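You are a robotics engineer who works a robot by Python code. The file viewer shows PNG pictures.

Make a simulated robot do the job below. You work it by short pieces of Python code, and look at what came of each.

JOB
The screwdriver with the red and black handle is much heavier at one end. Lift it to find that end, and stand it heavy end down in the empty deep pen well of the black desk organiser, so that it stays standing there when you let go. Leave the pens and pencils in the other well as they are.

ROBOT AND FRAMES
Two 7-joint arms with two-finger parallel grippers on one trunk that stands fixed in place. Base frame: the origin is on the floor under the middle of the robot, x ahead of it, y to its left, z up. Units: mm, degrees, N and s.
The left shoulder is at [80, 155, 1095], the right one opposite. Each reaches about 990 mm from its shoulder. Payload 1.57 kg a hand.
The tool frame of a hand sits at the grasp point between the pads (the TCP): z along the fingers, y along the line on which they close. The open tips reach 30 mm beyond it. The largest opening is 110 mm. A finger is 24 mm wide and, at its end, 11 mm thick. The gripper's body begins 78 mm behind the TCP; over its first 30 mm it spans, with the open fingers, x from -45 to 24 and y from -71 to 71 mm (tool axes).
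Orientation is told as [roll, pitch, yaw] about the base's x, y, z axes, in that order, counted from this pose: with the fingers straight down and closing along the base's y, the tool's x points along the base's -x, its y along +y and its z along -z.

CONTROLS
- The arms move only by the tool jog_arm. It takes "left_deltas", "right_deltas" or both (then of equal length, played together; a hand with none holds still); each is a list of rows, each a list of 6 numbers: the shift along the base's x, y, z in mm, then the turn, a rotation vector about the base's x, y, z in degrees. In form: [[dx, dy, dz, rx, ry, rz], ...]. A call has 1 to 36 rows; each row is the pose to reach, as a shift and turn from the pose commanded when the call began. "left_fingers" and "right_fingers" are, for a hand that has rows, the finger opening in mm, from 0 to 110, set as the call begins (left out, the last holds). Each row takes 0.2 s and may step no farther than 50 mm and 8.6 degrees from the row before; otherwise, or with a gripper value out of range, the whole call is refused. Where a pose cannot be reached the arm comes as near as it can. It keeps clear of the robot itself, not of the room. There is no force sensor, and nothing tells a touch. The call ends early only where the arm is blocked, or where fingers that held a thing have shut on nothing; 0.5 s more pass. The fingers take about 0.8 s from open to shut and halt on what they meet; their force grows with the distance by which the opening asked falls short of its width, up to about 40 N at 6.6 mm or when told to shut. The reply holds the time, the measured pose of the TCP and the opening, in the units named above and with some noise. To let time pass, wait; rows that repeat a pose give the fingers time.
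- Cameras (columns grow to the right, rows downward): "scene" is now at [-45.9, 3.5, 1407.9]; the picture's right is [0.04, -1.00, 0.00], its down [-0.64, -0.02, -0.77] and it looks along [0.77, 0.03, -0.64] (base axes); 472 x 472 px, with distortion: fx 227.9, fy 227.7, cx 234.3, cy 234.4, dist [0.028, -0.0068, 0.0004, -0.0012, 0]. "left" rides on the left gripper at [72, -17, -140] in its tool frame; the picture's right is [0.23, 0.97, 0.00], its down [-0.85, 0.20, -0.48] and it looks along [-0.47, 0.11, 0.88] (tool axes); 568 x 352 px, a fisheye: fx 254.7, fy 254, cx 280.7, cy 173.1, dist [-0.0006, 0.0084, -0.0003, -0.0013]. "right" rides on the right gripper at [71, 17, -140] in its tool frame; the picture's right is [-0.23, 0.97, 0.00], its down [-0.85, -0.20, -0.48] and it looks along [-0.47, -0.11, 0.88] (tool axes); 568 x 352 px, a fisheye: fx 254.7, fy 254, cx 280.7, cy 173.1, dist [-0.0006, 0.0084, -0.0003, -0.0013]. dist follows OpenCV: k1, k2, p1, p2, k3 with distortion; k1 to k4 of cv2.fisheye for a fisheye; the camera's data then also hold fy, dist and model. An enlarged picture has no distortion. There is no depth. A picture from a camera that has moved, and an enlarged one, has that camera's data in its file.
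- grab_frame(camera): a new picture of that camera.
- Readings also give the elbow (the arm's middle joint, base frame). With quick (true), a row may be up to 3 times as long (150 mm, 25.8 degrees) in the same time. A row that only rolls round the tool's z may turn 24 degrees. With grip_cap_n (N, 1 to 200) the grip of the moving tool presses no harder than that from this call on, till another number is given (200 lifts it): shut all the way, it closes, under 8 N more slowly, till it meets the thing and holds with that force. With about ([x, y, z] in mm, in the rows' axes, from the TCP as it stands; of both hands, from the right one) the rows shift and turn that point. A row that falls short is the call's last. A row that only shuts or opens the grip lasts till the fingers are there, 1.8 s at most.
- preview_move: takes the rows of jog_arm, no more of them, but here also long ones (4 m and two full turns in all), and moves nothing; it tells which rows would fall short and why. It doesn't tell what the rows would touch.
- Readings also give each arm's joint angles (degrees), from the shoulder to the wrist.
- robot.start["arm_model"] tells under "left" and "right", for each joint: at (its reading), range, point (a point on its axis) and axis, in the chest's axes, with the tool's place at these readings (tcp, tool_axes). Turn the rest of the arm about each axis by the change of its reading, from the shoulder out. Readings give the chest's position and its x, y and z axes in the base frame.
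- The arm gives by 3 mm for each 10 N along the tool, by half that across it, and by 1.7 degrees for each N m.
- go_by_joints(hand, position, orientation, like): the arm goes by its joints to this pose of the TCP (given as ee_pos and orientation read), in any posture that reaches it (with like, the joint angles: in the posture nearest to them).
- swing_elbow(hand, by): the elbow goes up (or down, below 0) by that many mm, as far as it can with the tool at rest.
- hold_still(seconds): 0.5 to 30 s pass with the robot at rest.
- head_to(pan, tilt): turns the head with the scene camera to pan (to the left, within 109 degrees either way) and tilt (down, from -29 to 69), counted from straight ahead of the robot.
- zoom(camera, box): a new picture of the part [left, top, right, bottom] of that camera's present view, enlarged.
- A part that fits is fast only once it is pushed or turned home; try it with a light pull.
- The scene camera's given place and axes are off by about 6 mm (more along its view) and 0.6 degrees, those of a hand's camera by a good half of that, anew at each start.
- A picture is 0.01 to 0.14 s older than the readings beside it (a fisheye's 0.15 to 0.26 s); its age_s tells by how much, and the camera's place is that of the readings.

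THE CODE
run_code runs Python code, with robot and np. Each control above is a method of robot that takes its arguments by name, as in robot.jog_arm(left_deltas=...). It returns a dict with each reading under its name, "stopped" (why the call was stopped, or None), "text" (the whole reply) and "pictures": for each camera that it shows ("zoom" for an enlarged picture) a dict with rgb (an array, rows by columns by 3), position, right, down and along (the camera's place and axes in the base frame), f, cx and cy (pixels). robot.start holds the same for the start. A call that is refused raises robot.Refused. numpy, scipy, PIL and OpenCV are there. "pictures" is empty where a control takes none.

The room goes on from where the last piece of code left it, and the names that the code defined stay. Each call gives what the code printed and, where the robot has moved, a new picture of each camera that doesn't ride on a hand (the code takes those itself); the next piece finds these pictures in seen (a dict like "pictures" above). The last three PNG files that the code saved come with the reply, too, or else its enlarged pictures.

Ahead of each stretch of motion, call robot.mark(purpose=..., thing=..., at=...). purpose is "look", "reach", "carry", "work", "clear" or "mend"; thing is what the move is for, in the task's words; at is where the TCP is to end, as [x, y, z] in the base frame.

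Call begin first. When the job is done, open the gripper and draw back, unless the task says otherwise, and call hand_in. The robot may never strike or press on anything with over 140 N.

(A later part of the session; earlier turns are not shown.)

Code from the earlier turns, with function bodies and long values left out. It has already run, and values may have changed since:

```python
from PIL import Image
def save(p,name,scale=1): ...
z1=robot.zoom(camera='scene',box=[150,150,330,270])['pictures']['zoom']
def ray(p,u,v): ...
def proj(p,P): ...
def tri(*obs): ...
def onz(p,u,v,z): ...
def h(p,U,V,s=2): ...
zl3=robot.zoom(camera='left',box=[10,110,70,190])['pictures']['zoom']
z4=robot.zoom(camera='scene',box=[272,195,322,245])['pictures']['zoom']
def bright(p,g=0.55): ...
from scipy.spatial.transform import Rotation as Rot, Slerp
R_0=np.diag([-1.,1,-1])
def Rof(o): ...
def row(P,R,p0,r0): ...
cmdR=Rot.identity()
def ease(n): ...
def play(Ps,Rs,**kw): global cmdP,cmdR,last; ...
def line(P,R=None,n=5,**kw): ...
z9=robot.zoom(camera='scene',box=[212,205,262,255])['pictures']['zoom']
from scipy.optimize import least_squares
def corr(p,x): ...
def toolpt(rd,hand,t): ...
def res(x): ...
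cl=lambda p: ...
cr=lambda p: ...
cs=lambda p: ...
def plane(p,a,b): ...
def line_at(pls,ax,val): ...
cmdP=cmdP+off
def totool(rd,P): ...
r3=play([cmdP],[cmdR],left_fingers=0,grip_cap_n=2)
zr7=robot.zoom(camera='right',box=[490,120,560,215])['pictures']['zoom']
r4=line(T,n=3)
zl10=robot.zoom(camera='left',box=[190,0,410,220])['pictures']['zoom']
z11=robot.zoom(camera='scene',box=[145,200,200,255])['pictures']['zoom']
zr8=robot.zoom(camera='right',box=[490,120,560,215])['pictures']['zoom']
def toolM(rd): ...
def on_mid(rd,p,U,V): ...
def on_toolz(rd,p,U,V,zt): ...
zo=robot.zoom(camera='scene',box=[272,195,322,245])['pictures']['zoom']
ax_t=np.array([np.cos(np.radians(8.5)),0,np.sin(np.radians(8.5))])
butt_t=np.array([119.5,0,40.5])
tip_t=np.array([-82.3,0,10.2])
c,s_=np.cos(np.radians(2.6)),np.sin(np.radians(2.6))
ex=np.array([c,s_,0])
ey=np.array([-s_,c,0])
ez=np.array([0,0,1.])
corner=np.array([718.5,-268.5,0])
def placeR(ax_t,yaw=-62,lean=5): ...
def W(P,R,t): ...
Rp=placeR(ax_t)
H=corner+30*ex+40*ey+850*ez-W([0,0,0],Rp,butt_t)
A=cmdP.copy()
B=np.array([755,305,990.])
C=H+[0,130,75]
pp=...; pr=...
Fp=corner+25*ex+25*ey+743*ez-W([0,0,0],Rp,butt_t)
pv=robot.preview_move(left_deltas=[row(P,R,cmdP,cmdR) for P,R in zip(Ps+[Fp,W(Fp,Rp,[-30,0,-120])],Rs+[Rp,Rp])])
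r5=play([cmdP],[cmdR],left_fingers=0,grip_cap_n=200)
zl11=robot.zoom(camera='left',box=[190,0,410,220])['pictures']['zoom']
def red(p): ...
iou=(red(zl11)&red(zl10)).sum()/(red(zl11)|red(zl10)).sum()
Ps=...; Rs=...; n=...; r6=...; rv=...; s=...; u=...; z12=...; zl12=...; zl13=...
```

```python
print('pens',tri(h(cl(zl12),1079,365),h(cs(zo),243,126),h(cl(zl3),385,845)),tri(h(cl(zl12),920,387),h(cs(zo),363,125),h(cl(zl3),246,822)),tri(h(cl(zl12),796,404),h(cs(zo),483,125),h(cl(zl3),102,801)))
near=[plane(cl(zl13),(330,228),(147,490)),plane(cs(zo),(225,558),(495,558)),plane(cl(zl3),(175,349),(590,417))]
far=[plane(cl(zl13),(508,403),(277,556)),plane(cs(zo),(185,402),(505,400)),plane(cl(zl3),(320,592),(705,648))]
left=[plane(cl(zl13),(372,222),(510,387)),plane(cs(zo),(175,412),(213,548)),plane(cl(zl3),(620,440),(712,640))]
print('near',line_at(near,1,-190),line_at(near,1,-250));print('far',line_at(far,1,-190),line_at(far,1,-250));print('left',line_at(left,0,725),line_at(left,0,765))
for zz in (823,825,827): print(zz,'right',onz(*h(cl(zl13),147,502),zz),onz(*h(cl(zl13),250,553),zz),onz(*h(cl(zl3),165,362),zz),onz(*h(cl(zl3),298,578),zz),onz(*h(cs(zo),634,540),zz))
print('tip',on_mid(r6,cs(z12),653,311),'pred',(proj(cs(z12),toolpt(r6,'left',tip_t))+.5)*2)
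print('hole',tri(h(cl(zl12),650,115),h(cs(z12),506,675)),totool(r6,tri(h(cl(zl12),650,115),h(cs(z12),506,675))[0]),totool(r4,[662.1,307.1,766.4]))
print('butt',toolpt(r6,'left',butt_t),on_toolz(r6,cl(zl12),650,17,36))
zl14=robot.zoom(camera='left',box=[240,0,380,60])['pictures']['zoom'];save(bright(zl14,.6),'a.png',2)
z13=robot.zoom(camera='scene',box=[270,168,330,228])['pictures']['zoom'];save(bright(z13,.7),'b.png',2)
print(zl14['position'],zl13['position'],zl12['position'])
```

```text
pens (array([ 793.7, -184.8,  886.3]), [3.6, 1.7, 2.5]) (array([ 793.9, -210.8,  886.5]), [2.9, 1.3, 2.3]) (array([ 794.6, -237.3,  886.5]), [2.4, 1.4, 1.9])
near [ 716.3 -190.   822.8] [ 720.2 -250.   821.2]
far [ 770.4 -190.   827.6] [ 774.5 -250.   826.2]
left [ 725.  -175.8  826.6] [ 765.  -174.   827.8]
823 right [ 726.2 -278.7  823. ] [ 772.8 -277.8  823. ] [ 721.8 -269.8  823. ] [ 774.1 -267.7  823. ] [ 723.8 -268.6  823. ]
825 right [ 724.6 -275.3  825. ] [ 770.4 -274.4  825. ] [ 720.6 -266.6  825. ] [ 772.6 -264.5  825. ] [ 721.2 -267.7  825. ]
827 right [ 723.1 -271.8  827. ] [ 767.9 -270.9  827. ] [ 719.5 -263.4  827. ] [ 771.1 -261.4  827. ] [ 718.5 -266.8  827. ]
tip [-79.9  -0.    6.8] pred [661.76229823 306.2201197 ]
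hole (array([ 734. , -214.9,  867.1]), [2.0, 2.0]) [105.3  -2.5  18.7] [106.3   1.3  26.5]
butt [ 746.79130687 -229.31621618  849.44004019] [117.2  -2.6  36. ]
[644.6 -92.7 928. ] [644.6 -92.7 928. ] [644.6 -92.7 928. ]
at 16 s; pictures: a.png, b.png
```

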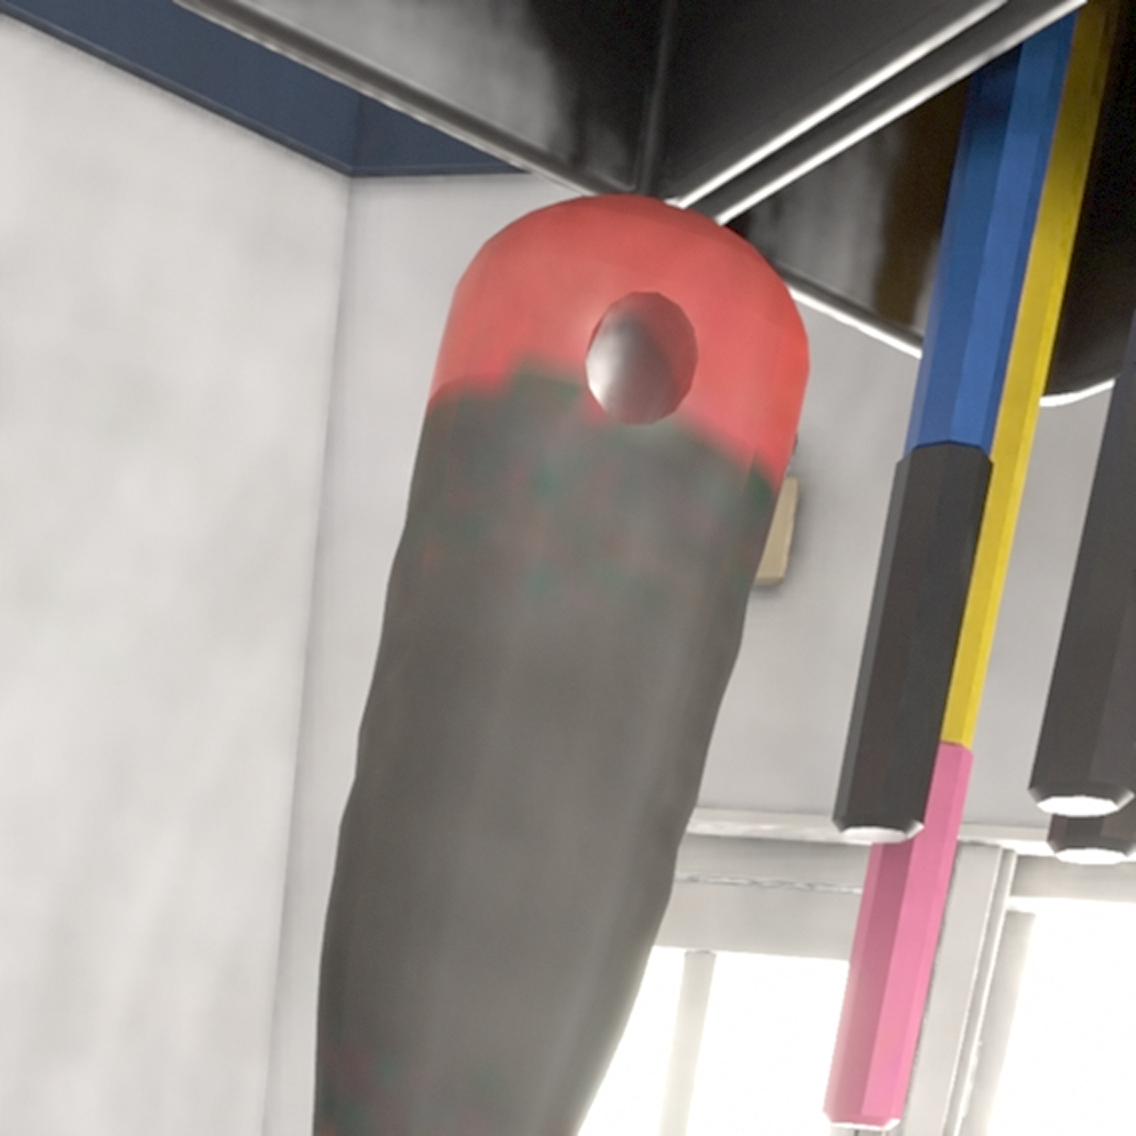

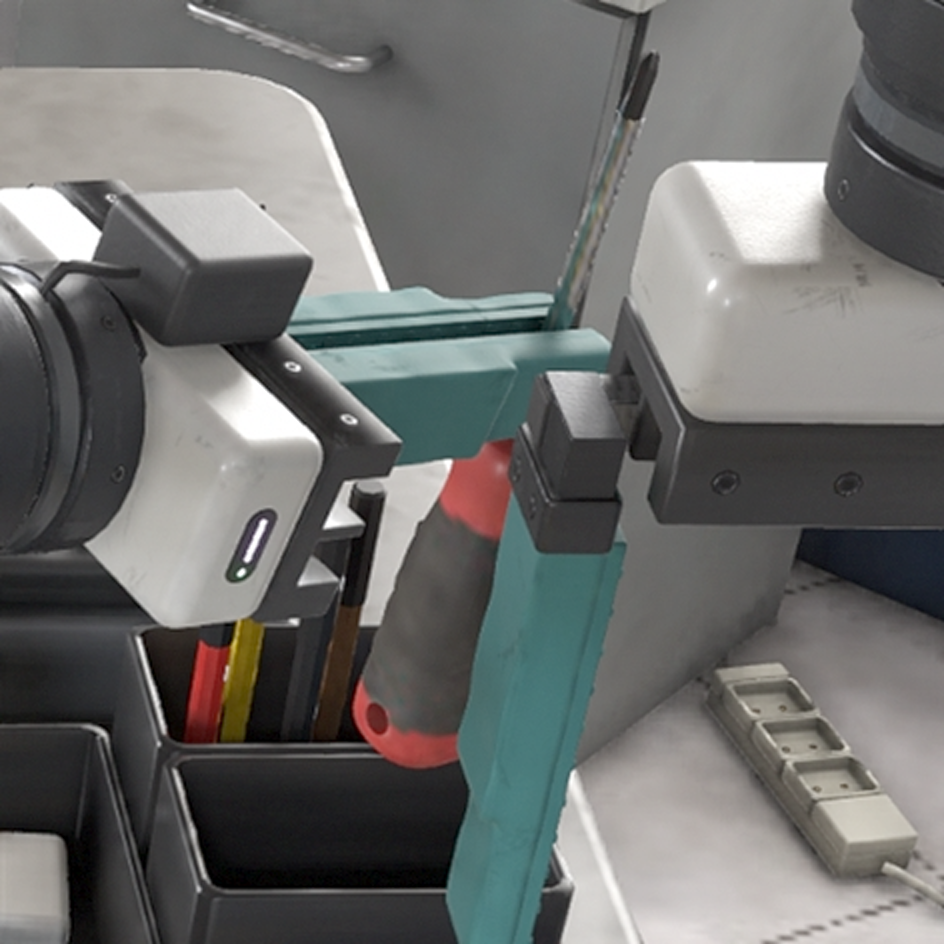

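```python
P6=np.array(r6['left_ee_pos'])
def shiftcam(p,d):
    q=dict(p);R=Rot.from_rotvec(np.radians(d[3:6])).as_matrix()
    q['position']=P6+R@(p['position']-P6)+d[:3]
    for k in('right','down','along'): q[k]=R@p[k]
    return q
edges={'near':[('h',zl13,(330,228),(147,490)),('s',zo,(225,558),(495,558)),('l',zl3,(175,349),(590,417))],
'far':[('h',zl13,(508,403),(277,556)),('s',zo,(185,402),(505,400)),('l',zl3,(320,592),(705,648))],
'left':[('h',zl13,(372,222),(510,387)),('s',zo,(175,412),(213,548)),('l',zl3,(620,440),(712,640))],
'right':[('h',zl14,(225,5),(595,185)),('l',zl3,(165,362),(298,578)),('s',zo,(627,508),(638,548))]}
pens=[((1079,365),(243,126),(385,845)),((920,387),(363,125),(246,822)),((796,404),(483,125),(102,801))]
def res2(x):
    d=x[:6];xn,xf,yl,yr,yaw,zr=x[6:12];out=[]
    e1=np.array([np.cos(np.radians(yaw)),np.sin(np.radians(yaw)),0]);e2=np.array([-e1[1],e1[0],0]);O=np.array([745,-221,zr])
    cam=lambda c,p: shiftcam(cl(p),d) if c=='h' else cs(p) if c=='s' else cl(p)
    for k,(Q,dr) in {'near':(O+xn*e1,e2),'far':(O+xf*e1,e2),'left':(O+yl*e2,e1),'right':(O+yr*e2,e1)}.items():
        for c,p,a,b in edges[k]:
            for uv in (a,b):
                o,dd=ray(*h(cam(c,p),*uv));n=np.cross(dd,dr);out.append((Q-o)@n/np.linalg.norm(n)/{'h':.4,'s':1,'l':1.5}[c])
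    def pe(p,uv,P): o,dd=ray(*h(p,*uv));v=P-o;return v-dd*(v@dd)
    for i,(a,b,c) in enumerate(pens):
        P=x[12+3*i:15+3*i];out+=list(pe(cam('h',zl12),a,P)/.4)+list(pe(cs(zo),b,P))+list(pe(cl(zl3),c,P)/1.5)
    R=Rot.from_rotvec(np.radians(d[3:6])).as_matrix();tp=lambda t:P6+R@(toolpt(r6,'left',t)-P6)+d[:3]
    out+=list(pe(cs(z13),(652,53),tp([-82,0,10.2]))/1.2)+list(pe(cs(z13),(377,718),tp([106.8,0,26.5]))/1.2)
    out+=list(d/np.array([5,5,5,.5,.5,.5]));return np.array(out)
s2=least_squares(res2,np.r_[np.zeros(6),-28,28,46,-46,2.6,825,796,-185,884,796,-212,884,797,-239,884]);print(s2.x.round(1),s2.cost)
d=s2.x[:6];Rr=Rot.from_rotvec(np.radians(d[3:6])).as_matrix()
bt=P6+Rr@(toolpt(r6,'left',butt_t)-P6)+d[:3];print('true butt',bt)
xn,xf,yl,yr,yaw,zr=s2.x[6:12];e1=np.array([np.cos(np.radians(yaw)),np.sin(np.radians(yaw)),0]);e2=np.array([-e1[1],e1[0],0]);corner2=np.array([745,-221,0])+xn*e1+yr*e2
print('corner',corner2,'butt from walls',(bt-corner2)@e1,(bt-corner2)@e2)
```

```text
[-4.000e-01  3.000e+00 -3.100e+00  5.000e-01  5.000e-01  1.000e-01
 -2.880e+01  2.850e+01  4.550e+01 -4.690e+01  2.400e+00  8.237e+02
  7.944e+02 -1.847e+02  8.847e+02  7.957e+02 -2.113e+02  8.842e+02
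  7.970e+02 -2.383e+02  8.837e+02] 9.691535863709262
true butt [ 745.26915113 -225.24631017  846.10334373]
corner [ 718.19055581 -269.05697738    0.        ] butt from walls 28.875335681515313 42.64785896885544
at 16 s; pictures: none, as the robot has not moved
```

```python
top=onz(*h(cs(z9),830,180),788.5);o,dd=ray(*h(cs(z9),830,331));fl=o+dd*((top-o)@e1)/(dd@e1);print('tray floor',top,fl)
floorz=float(np.clip(fl[2],742.5,746))
goal=corner2+25*e1+25*e2+floorz*ez
D=goal-bt;print(D)
s=ease(11);A=cmdP.copy()
Ps=[A+np.array([D[0]*a**1.5,D[1]*a**1.5,D[2]*a]) for a in s]
t=robot.preview_move(left_deltas=[row(P,cmdR,cmdP,cmdR) for P in Ps])['text'];print(t)
if 'every row' in t:
    robot.mark(purpose='carry',thing='screwdriver with the red and black handle',at=Ps[-1].round().tolist())
    r7=play(Ps,[cmdR]*len(Ps))
    zl15=robot.zoom(camera='left',box=[190,0,410,220])['pictures']['zoom'];save(bright(zl15,.7),'a.png',2)
    z14=robot.zoom(camera='scene',box=[250,175,330,255])['pictures']['zoom'];save(bright(z14,.7),'b.png',2)
    zr9=robot.zoom(camera='right',box=[280,110,440,240])['pictures']['zoom'];save(bright(zr9,.7),'c.png',2)
    print(cmdP,toolpt(r7,'left',butt_t))
```

```text
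tray floor [833.4 -70.  788.5] [833.51213346 -72.69674649 741.95017817]
[  -3.13880749  -17.79362359 -103.60334373]
every row is in reach
None {'clock': 18.4, 'left_ee_pos': [721.6, -237.3, 870.1], 'left_orientation': [31.7, -77.3, -93.1], 'left_grip_width': 5.0, 'left_joint angles': [24.2, 96.7, 66.6, 89.5, -35.9, -9.3, -69.7], 'left_elbow': [446.9, 270.1, 1015.2]}
[ 722.68369844 -236.50455993  870.55298534] [ 742.45334825 -245.78333974  745.94819448]
at 18 s; pictures: scene, a.png, b.png, c.png
```

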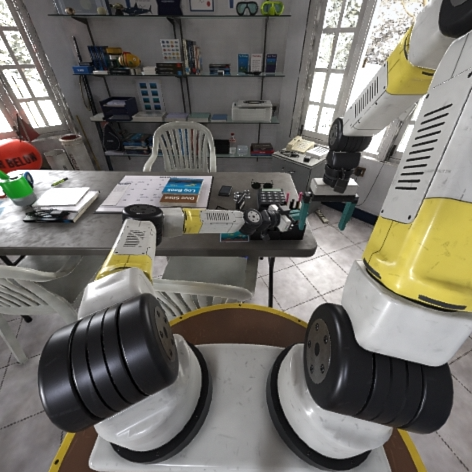

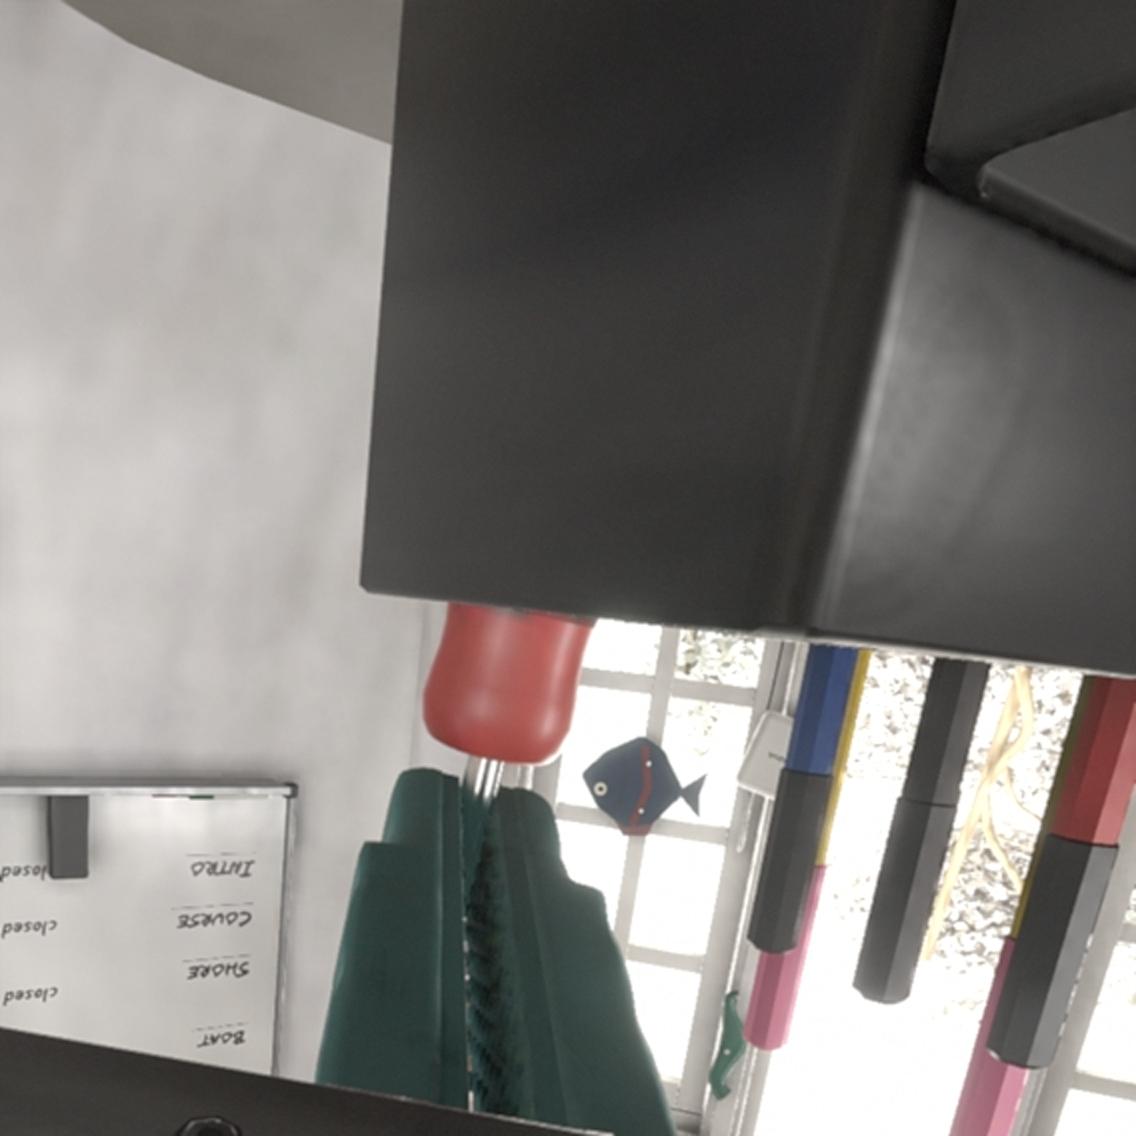

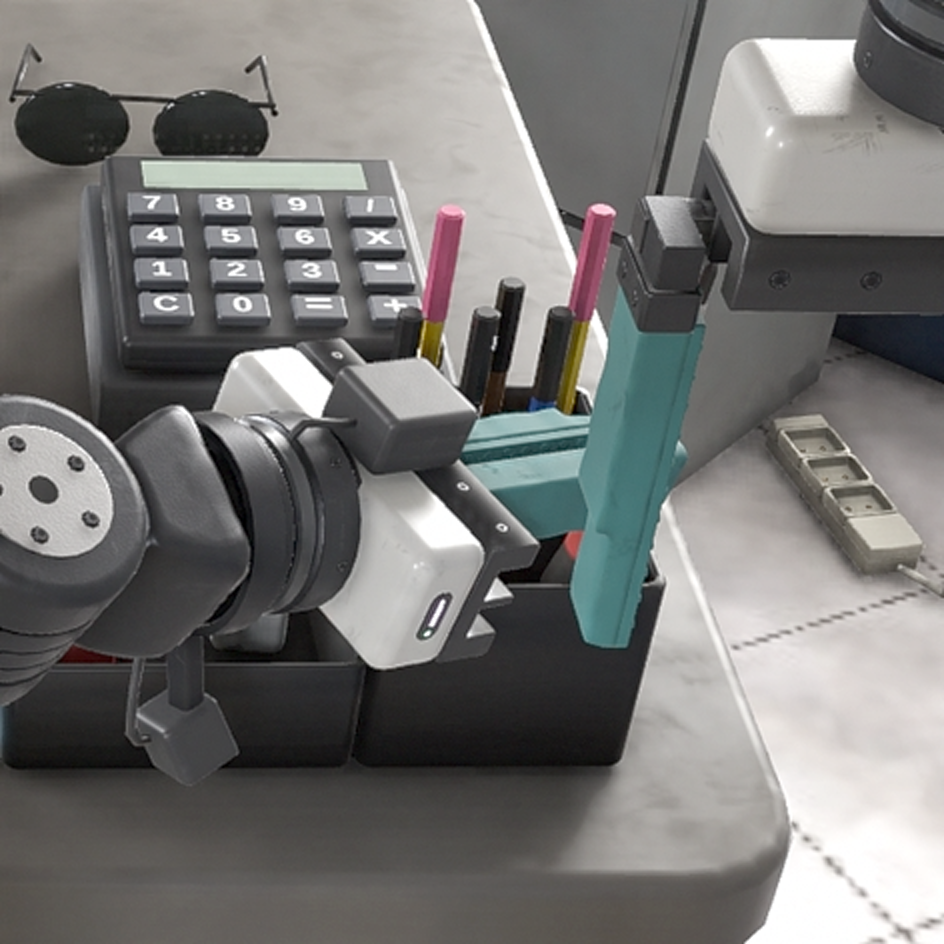

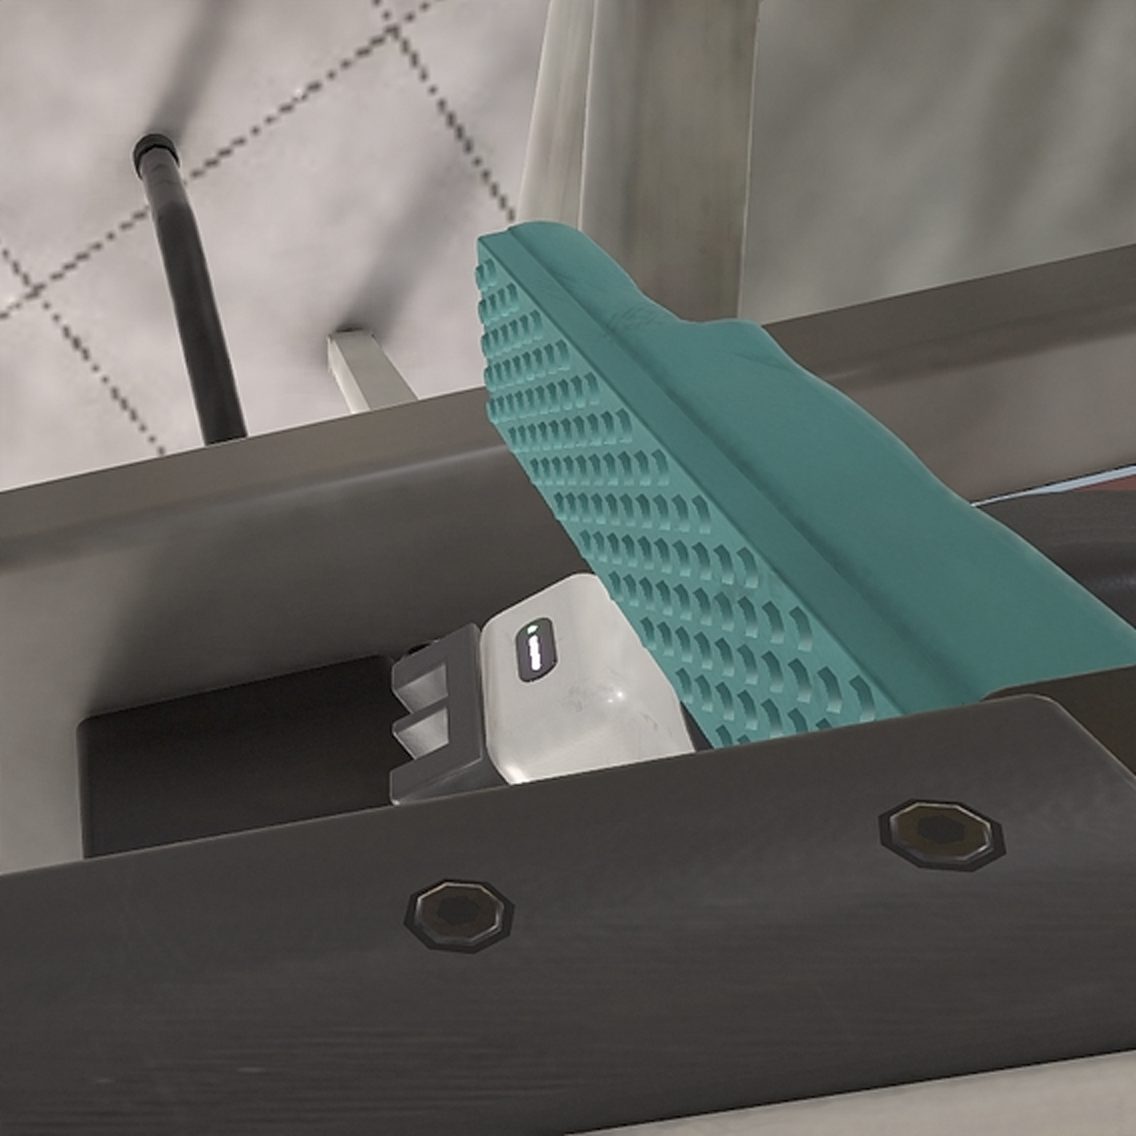

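```python
E=W(cmdP,cmdR,[0,0,-170])+[0,0,70]
robot.mark(purpose='clear',thing='screwdriver with the red and black handle',at=E.round().tolist())
r8=play([cmdP],[cmdR],left_fingers=40)
zl16=robot.zoom(camera='left',box=[190,0,410,220])['pictures']['zoom'];save(bright(zl16,.7),'a.png',2)
z15=robot.zoom(camera='scene',box=[250,175,330,255])['pictures']['zoom'];save(bright(z15,.7),'b.png',2)
print(E)
```

```text
None {'clock': 19.2, 'left_ee_pos': [721.1, -237.6, 870.5], 'left_orientation': [31.4, -77.3, -92.8], 'left_grip_width': 40.0, 'left_joint angles': [24.3, 96.6, 66.5, 89.6, -35.9, -9.2, -69.7], 'left_elbow': [447.9, 272.3, 1015.2]}
[641.38185245 -90.64584805 972.4159106 ]
at 19 s; pictures: scene, a.png, b.png
```

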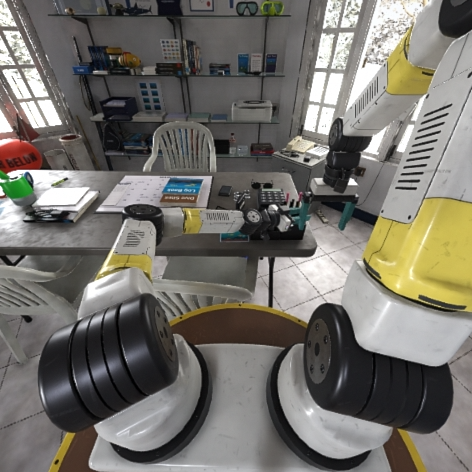

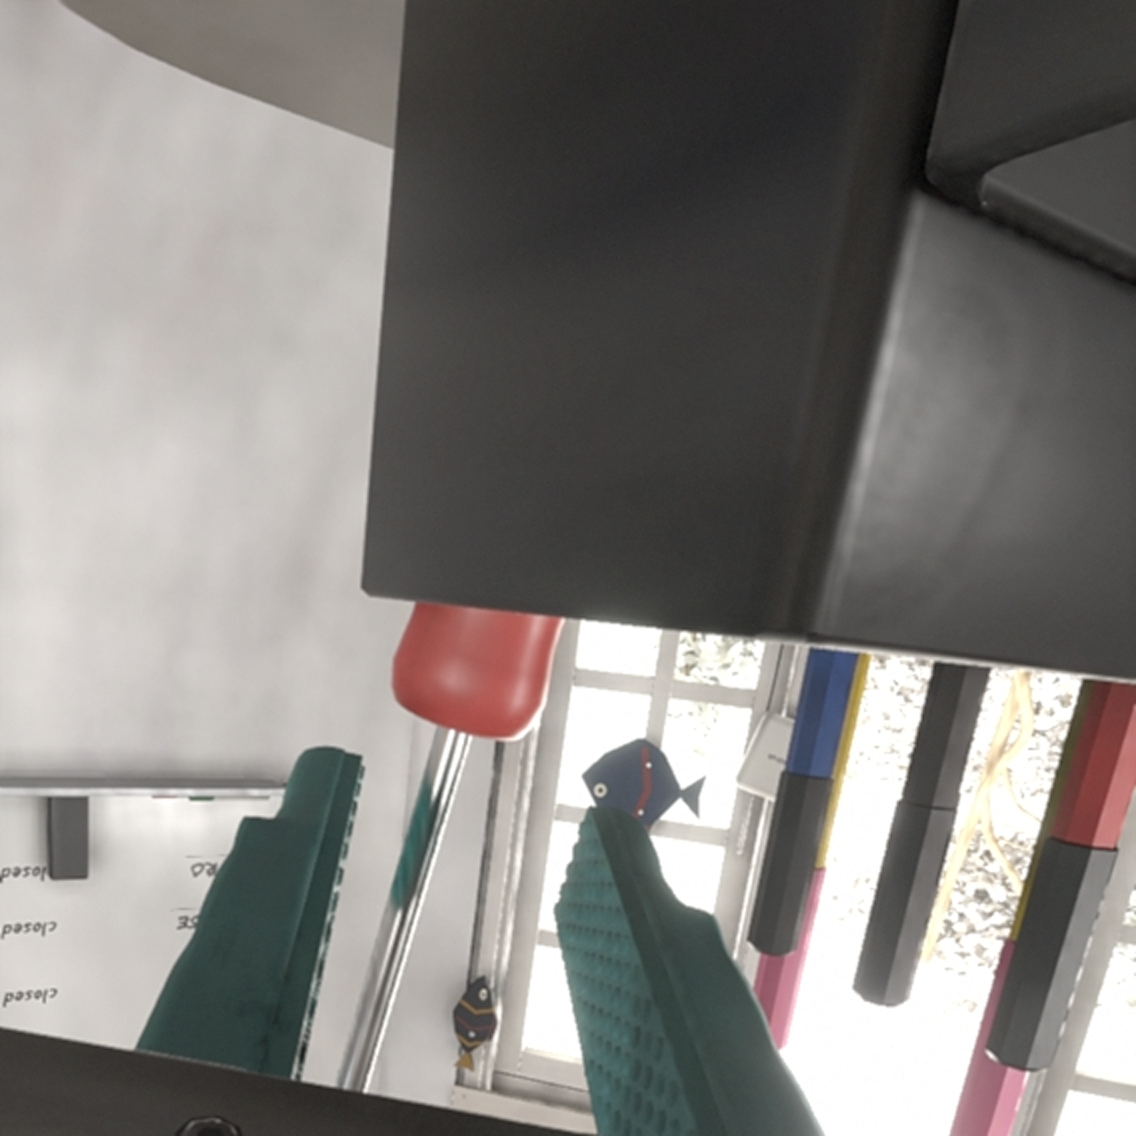

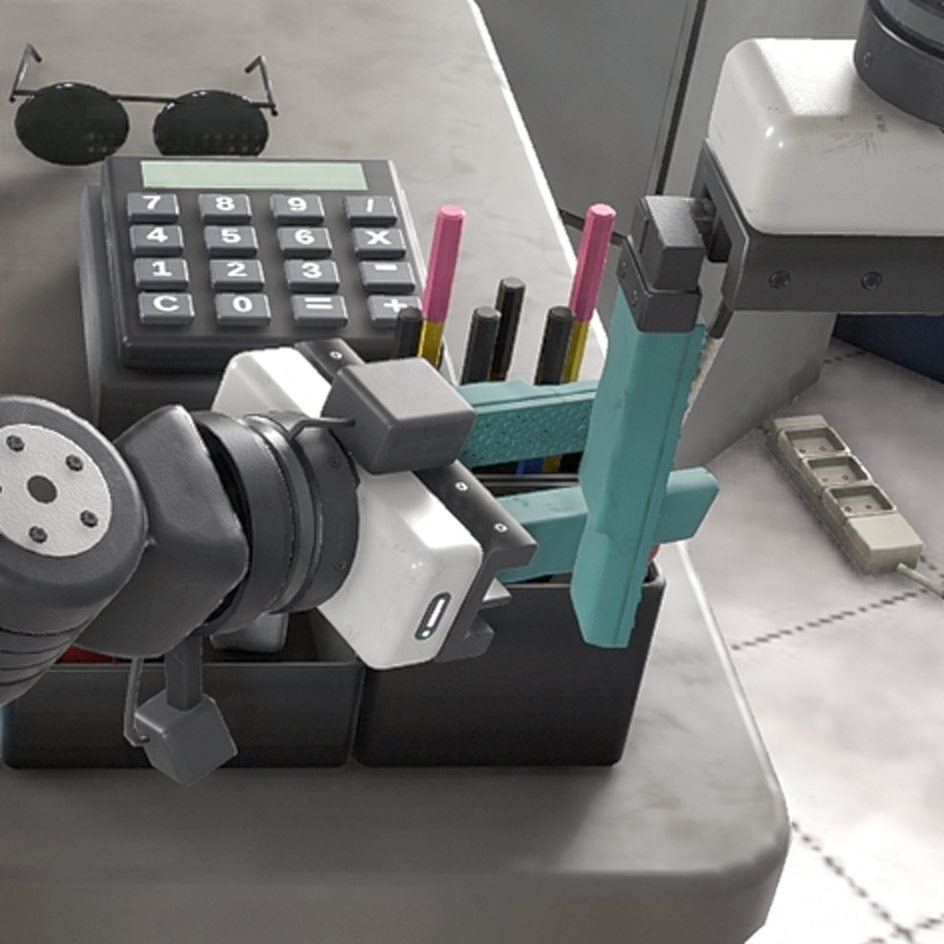

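```python
A=cmdP.copy();B=W(cmdP,cmdR,[0,0,-90]);E=np.array([660,-75,965.]);s=ease(9)
Ps=[(1-a)**2*A+2*a*(1-a)*B+a*a*E for a in s]
t=robot.preview_move(left_deltas=[row(P,cmdR,cmdP,cmdR) for P in Ps])['text'];print(t)
if 'every row' in t:
    robot.mark(purpose='clear',thing='screwdriver with the red and black handle',at=E.tolist())
    r9=play(Ps,[cmdR]*len(Ps))
    zl17=robot.zoom(camera='left',box=[220,0,400,150])['pictures']['zoom'];save(bright(zl17,.7),'a.png',2)
    z16=robot.zoom(camera='scene',box=[230,170,325,260])['pictures']['zoom'];save(bright(z16,.7),'b.png',2)
    z17=robot.zoom(camera='scene',box=[150,150,330,270])['pictures']['zoom'];Image.fromarray(np.hstack([z1['rgb'],z17['rgb']])).save('c.png')
```

```text
every row is in reach
None {'clock': 21.5, 'left_ee_pos': [659.8, -74.4, 965.6], 'left_orientation': [31.3, -77.3, -92.7], 'left_grip_width': 40.0, 'left_joint angles': [48.1, 81.3, 69.7, 114.3, -34.3, -5.8, -65.7], 'left_elbow': [366.7, 424.8, 1097.8]}
at 21 s; pictures: scene, a.png, b.png, c.png
```

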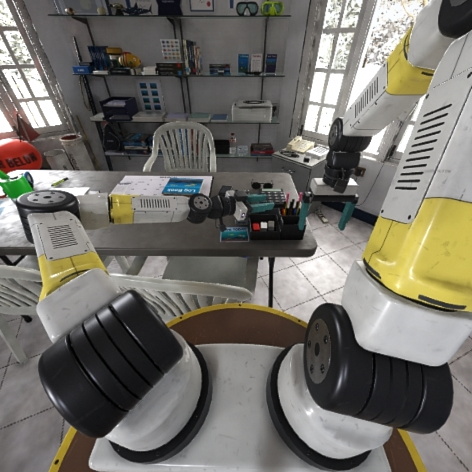

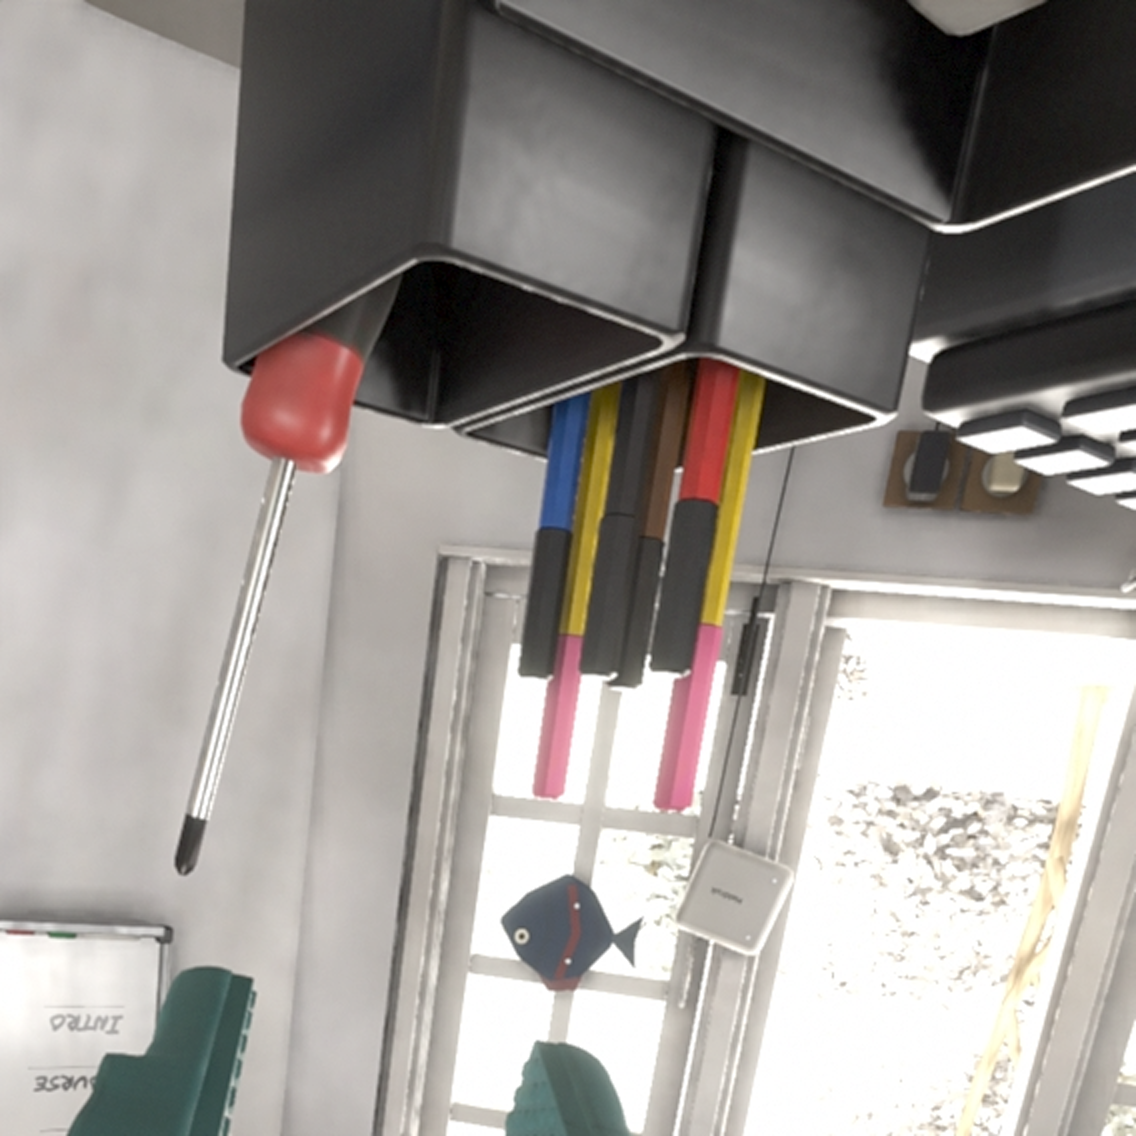

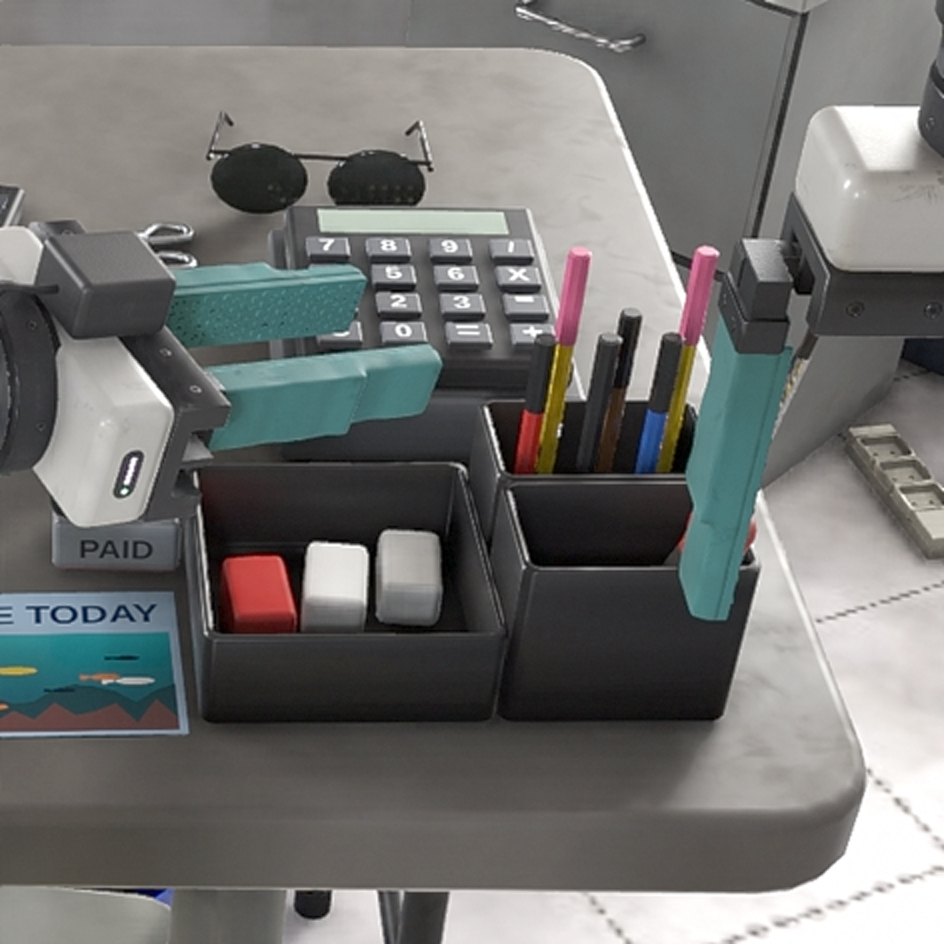

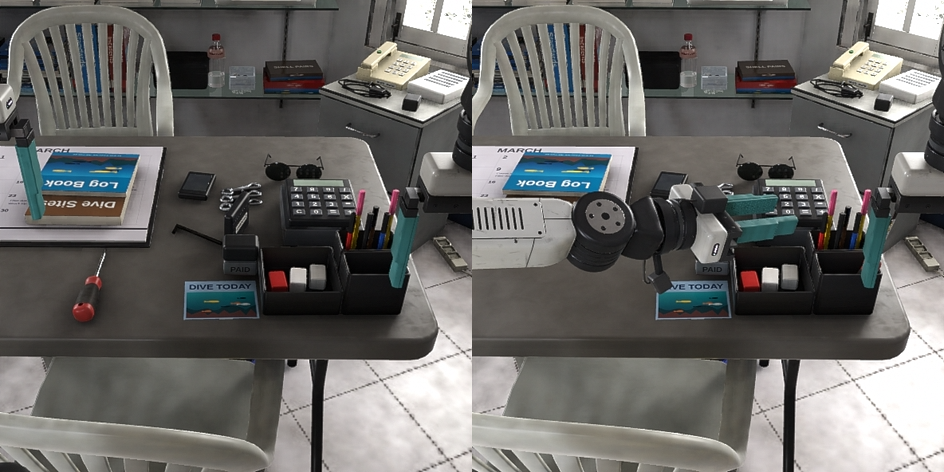

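```python
import time
pls=[plane(cl(zl17),(283,460),(196,818)),plane(cs(z16),(801,358),(776,425))]
a=line_at(pls,2,845);b=line_at(pls,2,935);print(a,b,'lean',np.degrees(np.arctan2(np.linalg.norm((b-a)[:2]),90)))
time.sleep(3)
zl18=robot.zoom(camera='left',box=[220,0,400,150])['pictures']['zoom']
print('iou',(red(zl17)&red(zl18))[:,:220].sum()/(red(zl17)|red(zl18))[:,:220].sum())
Image.fromarray(np.hstack([zl17['rgb'][::-1,::-1],zl18['rgb'][::-1,::-1]])).save('a.png')
```

```text
[ 728.8 -262.6  845. ] [ 712.3 -265.2  935. ] lean 10.514203579391182
iou 0.9615384615384616
at 21 s; pictures: a.png
```

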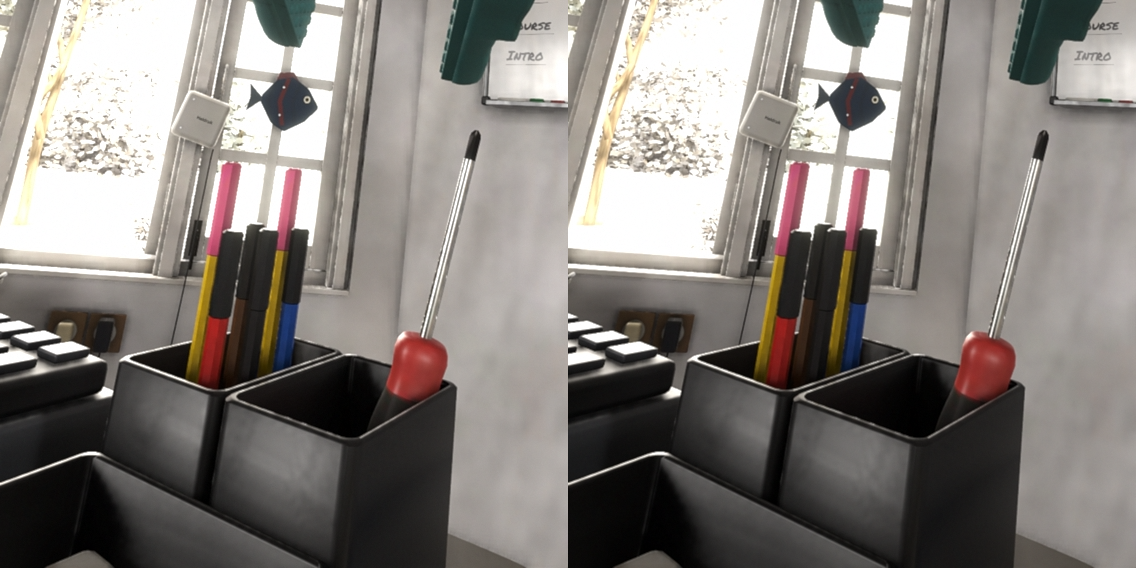

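Request:
hand_in()

```text
Handed in.
```

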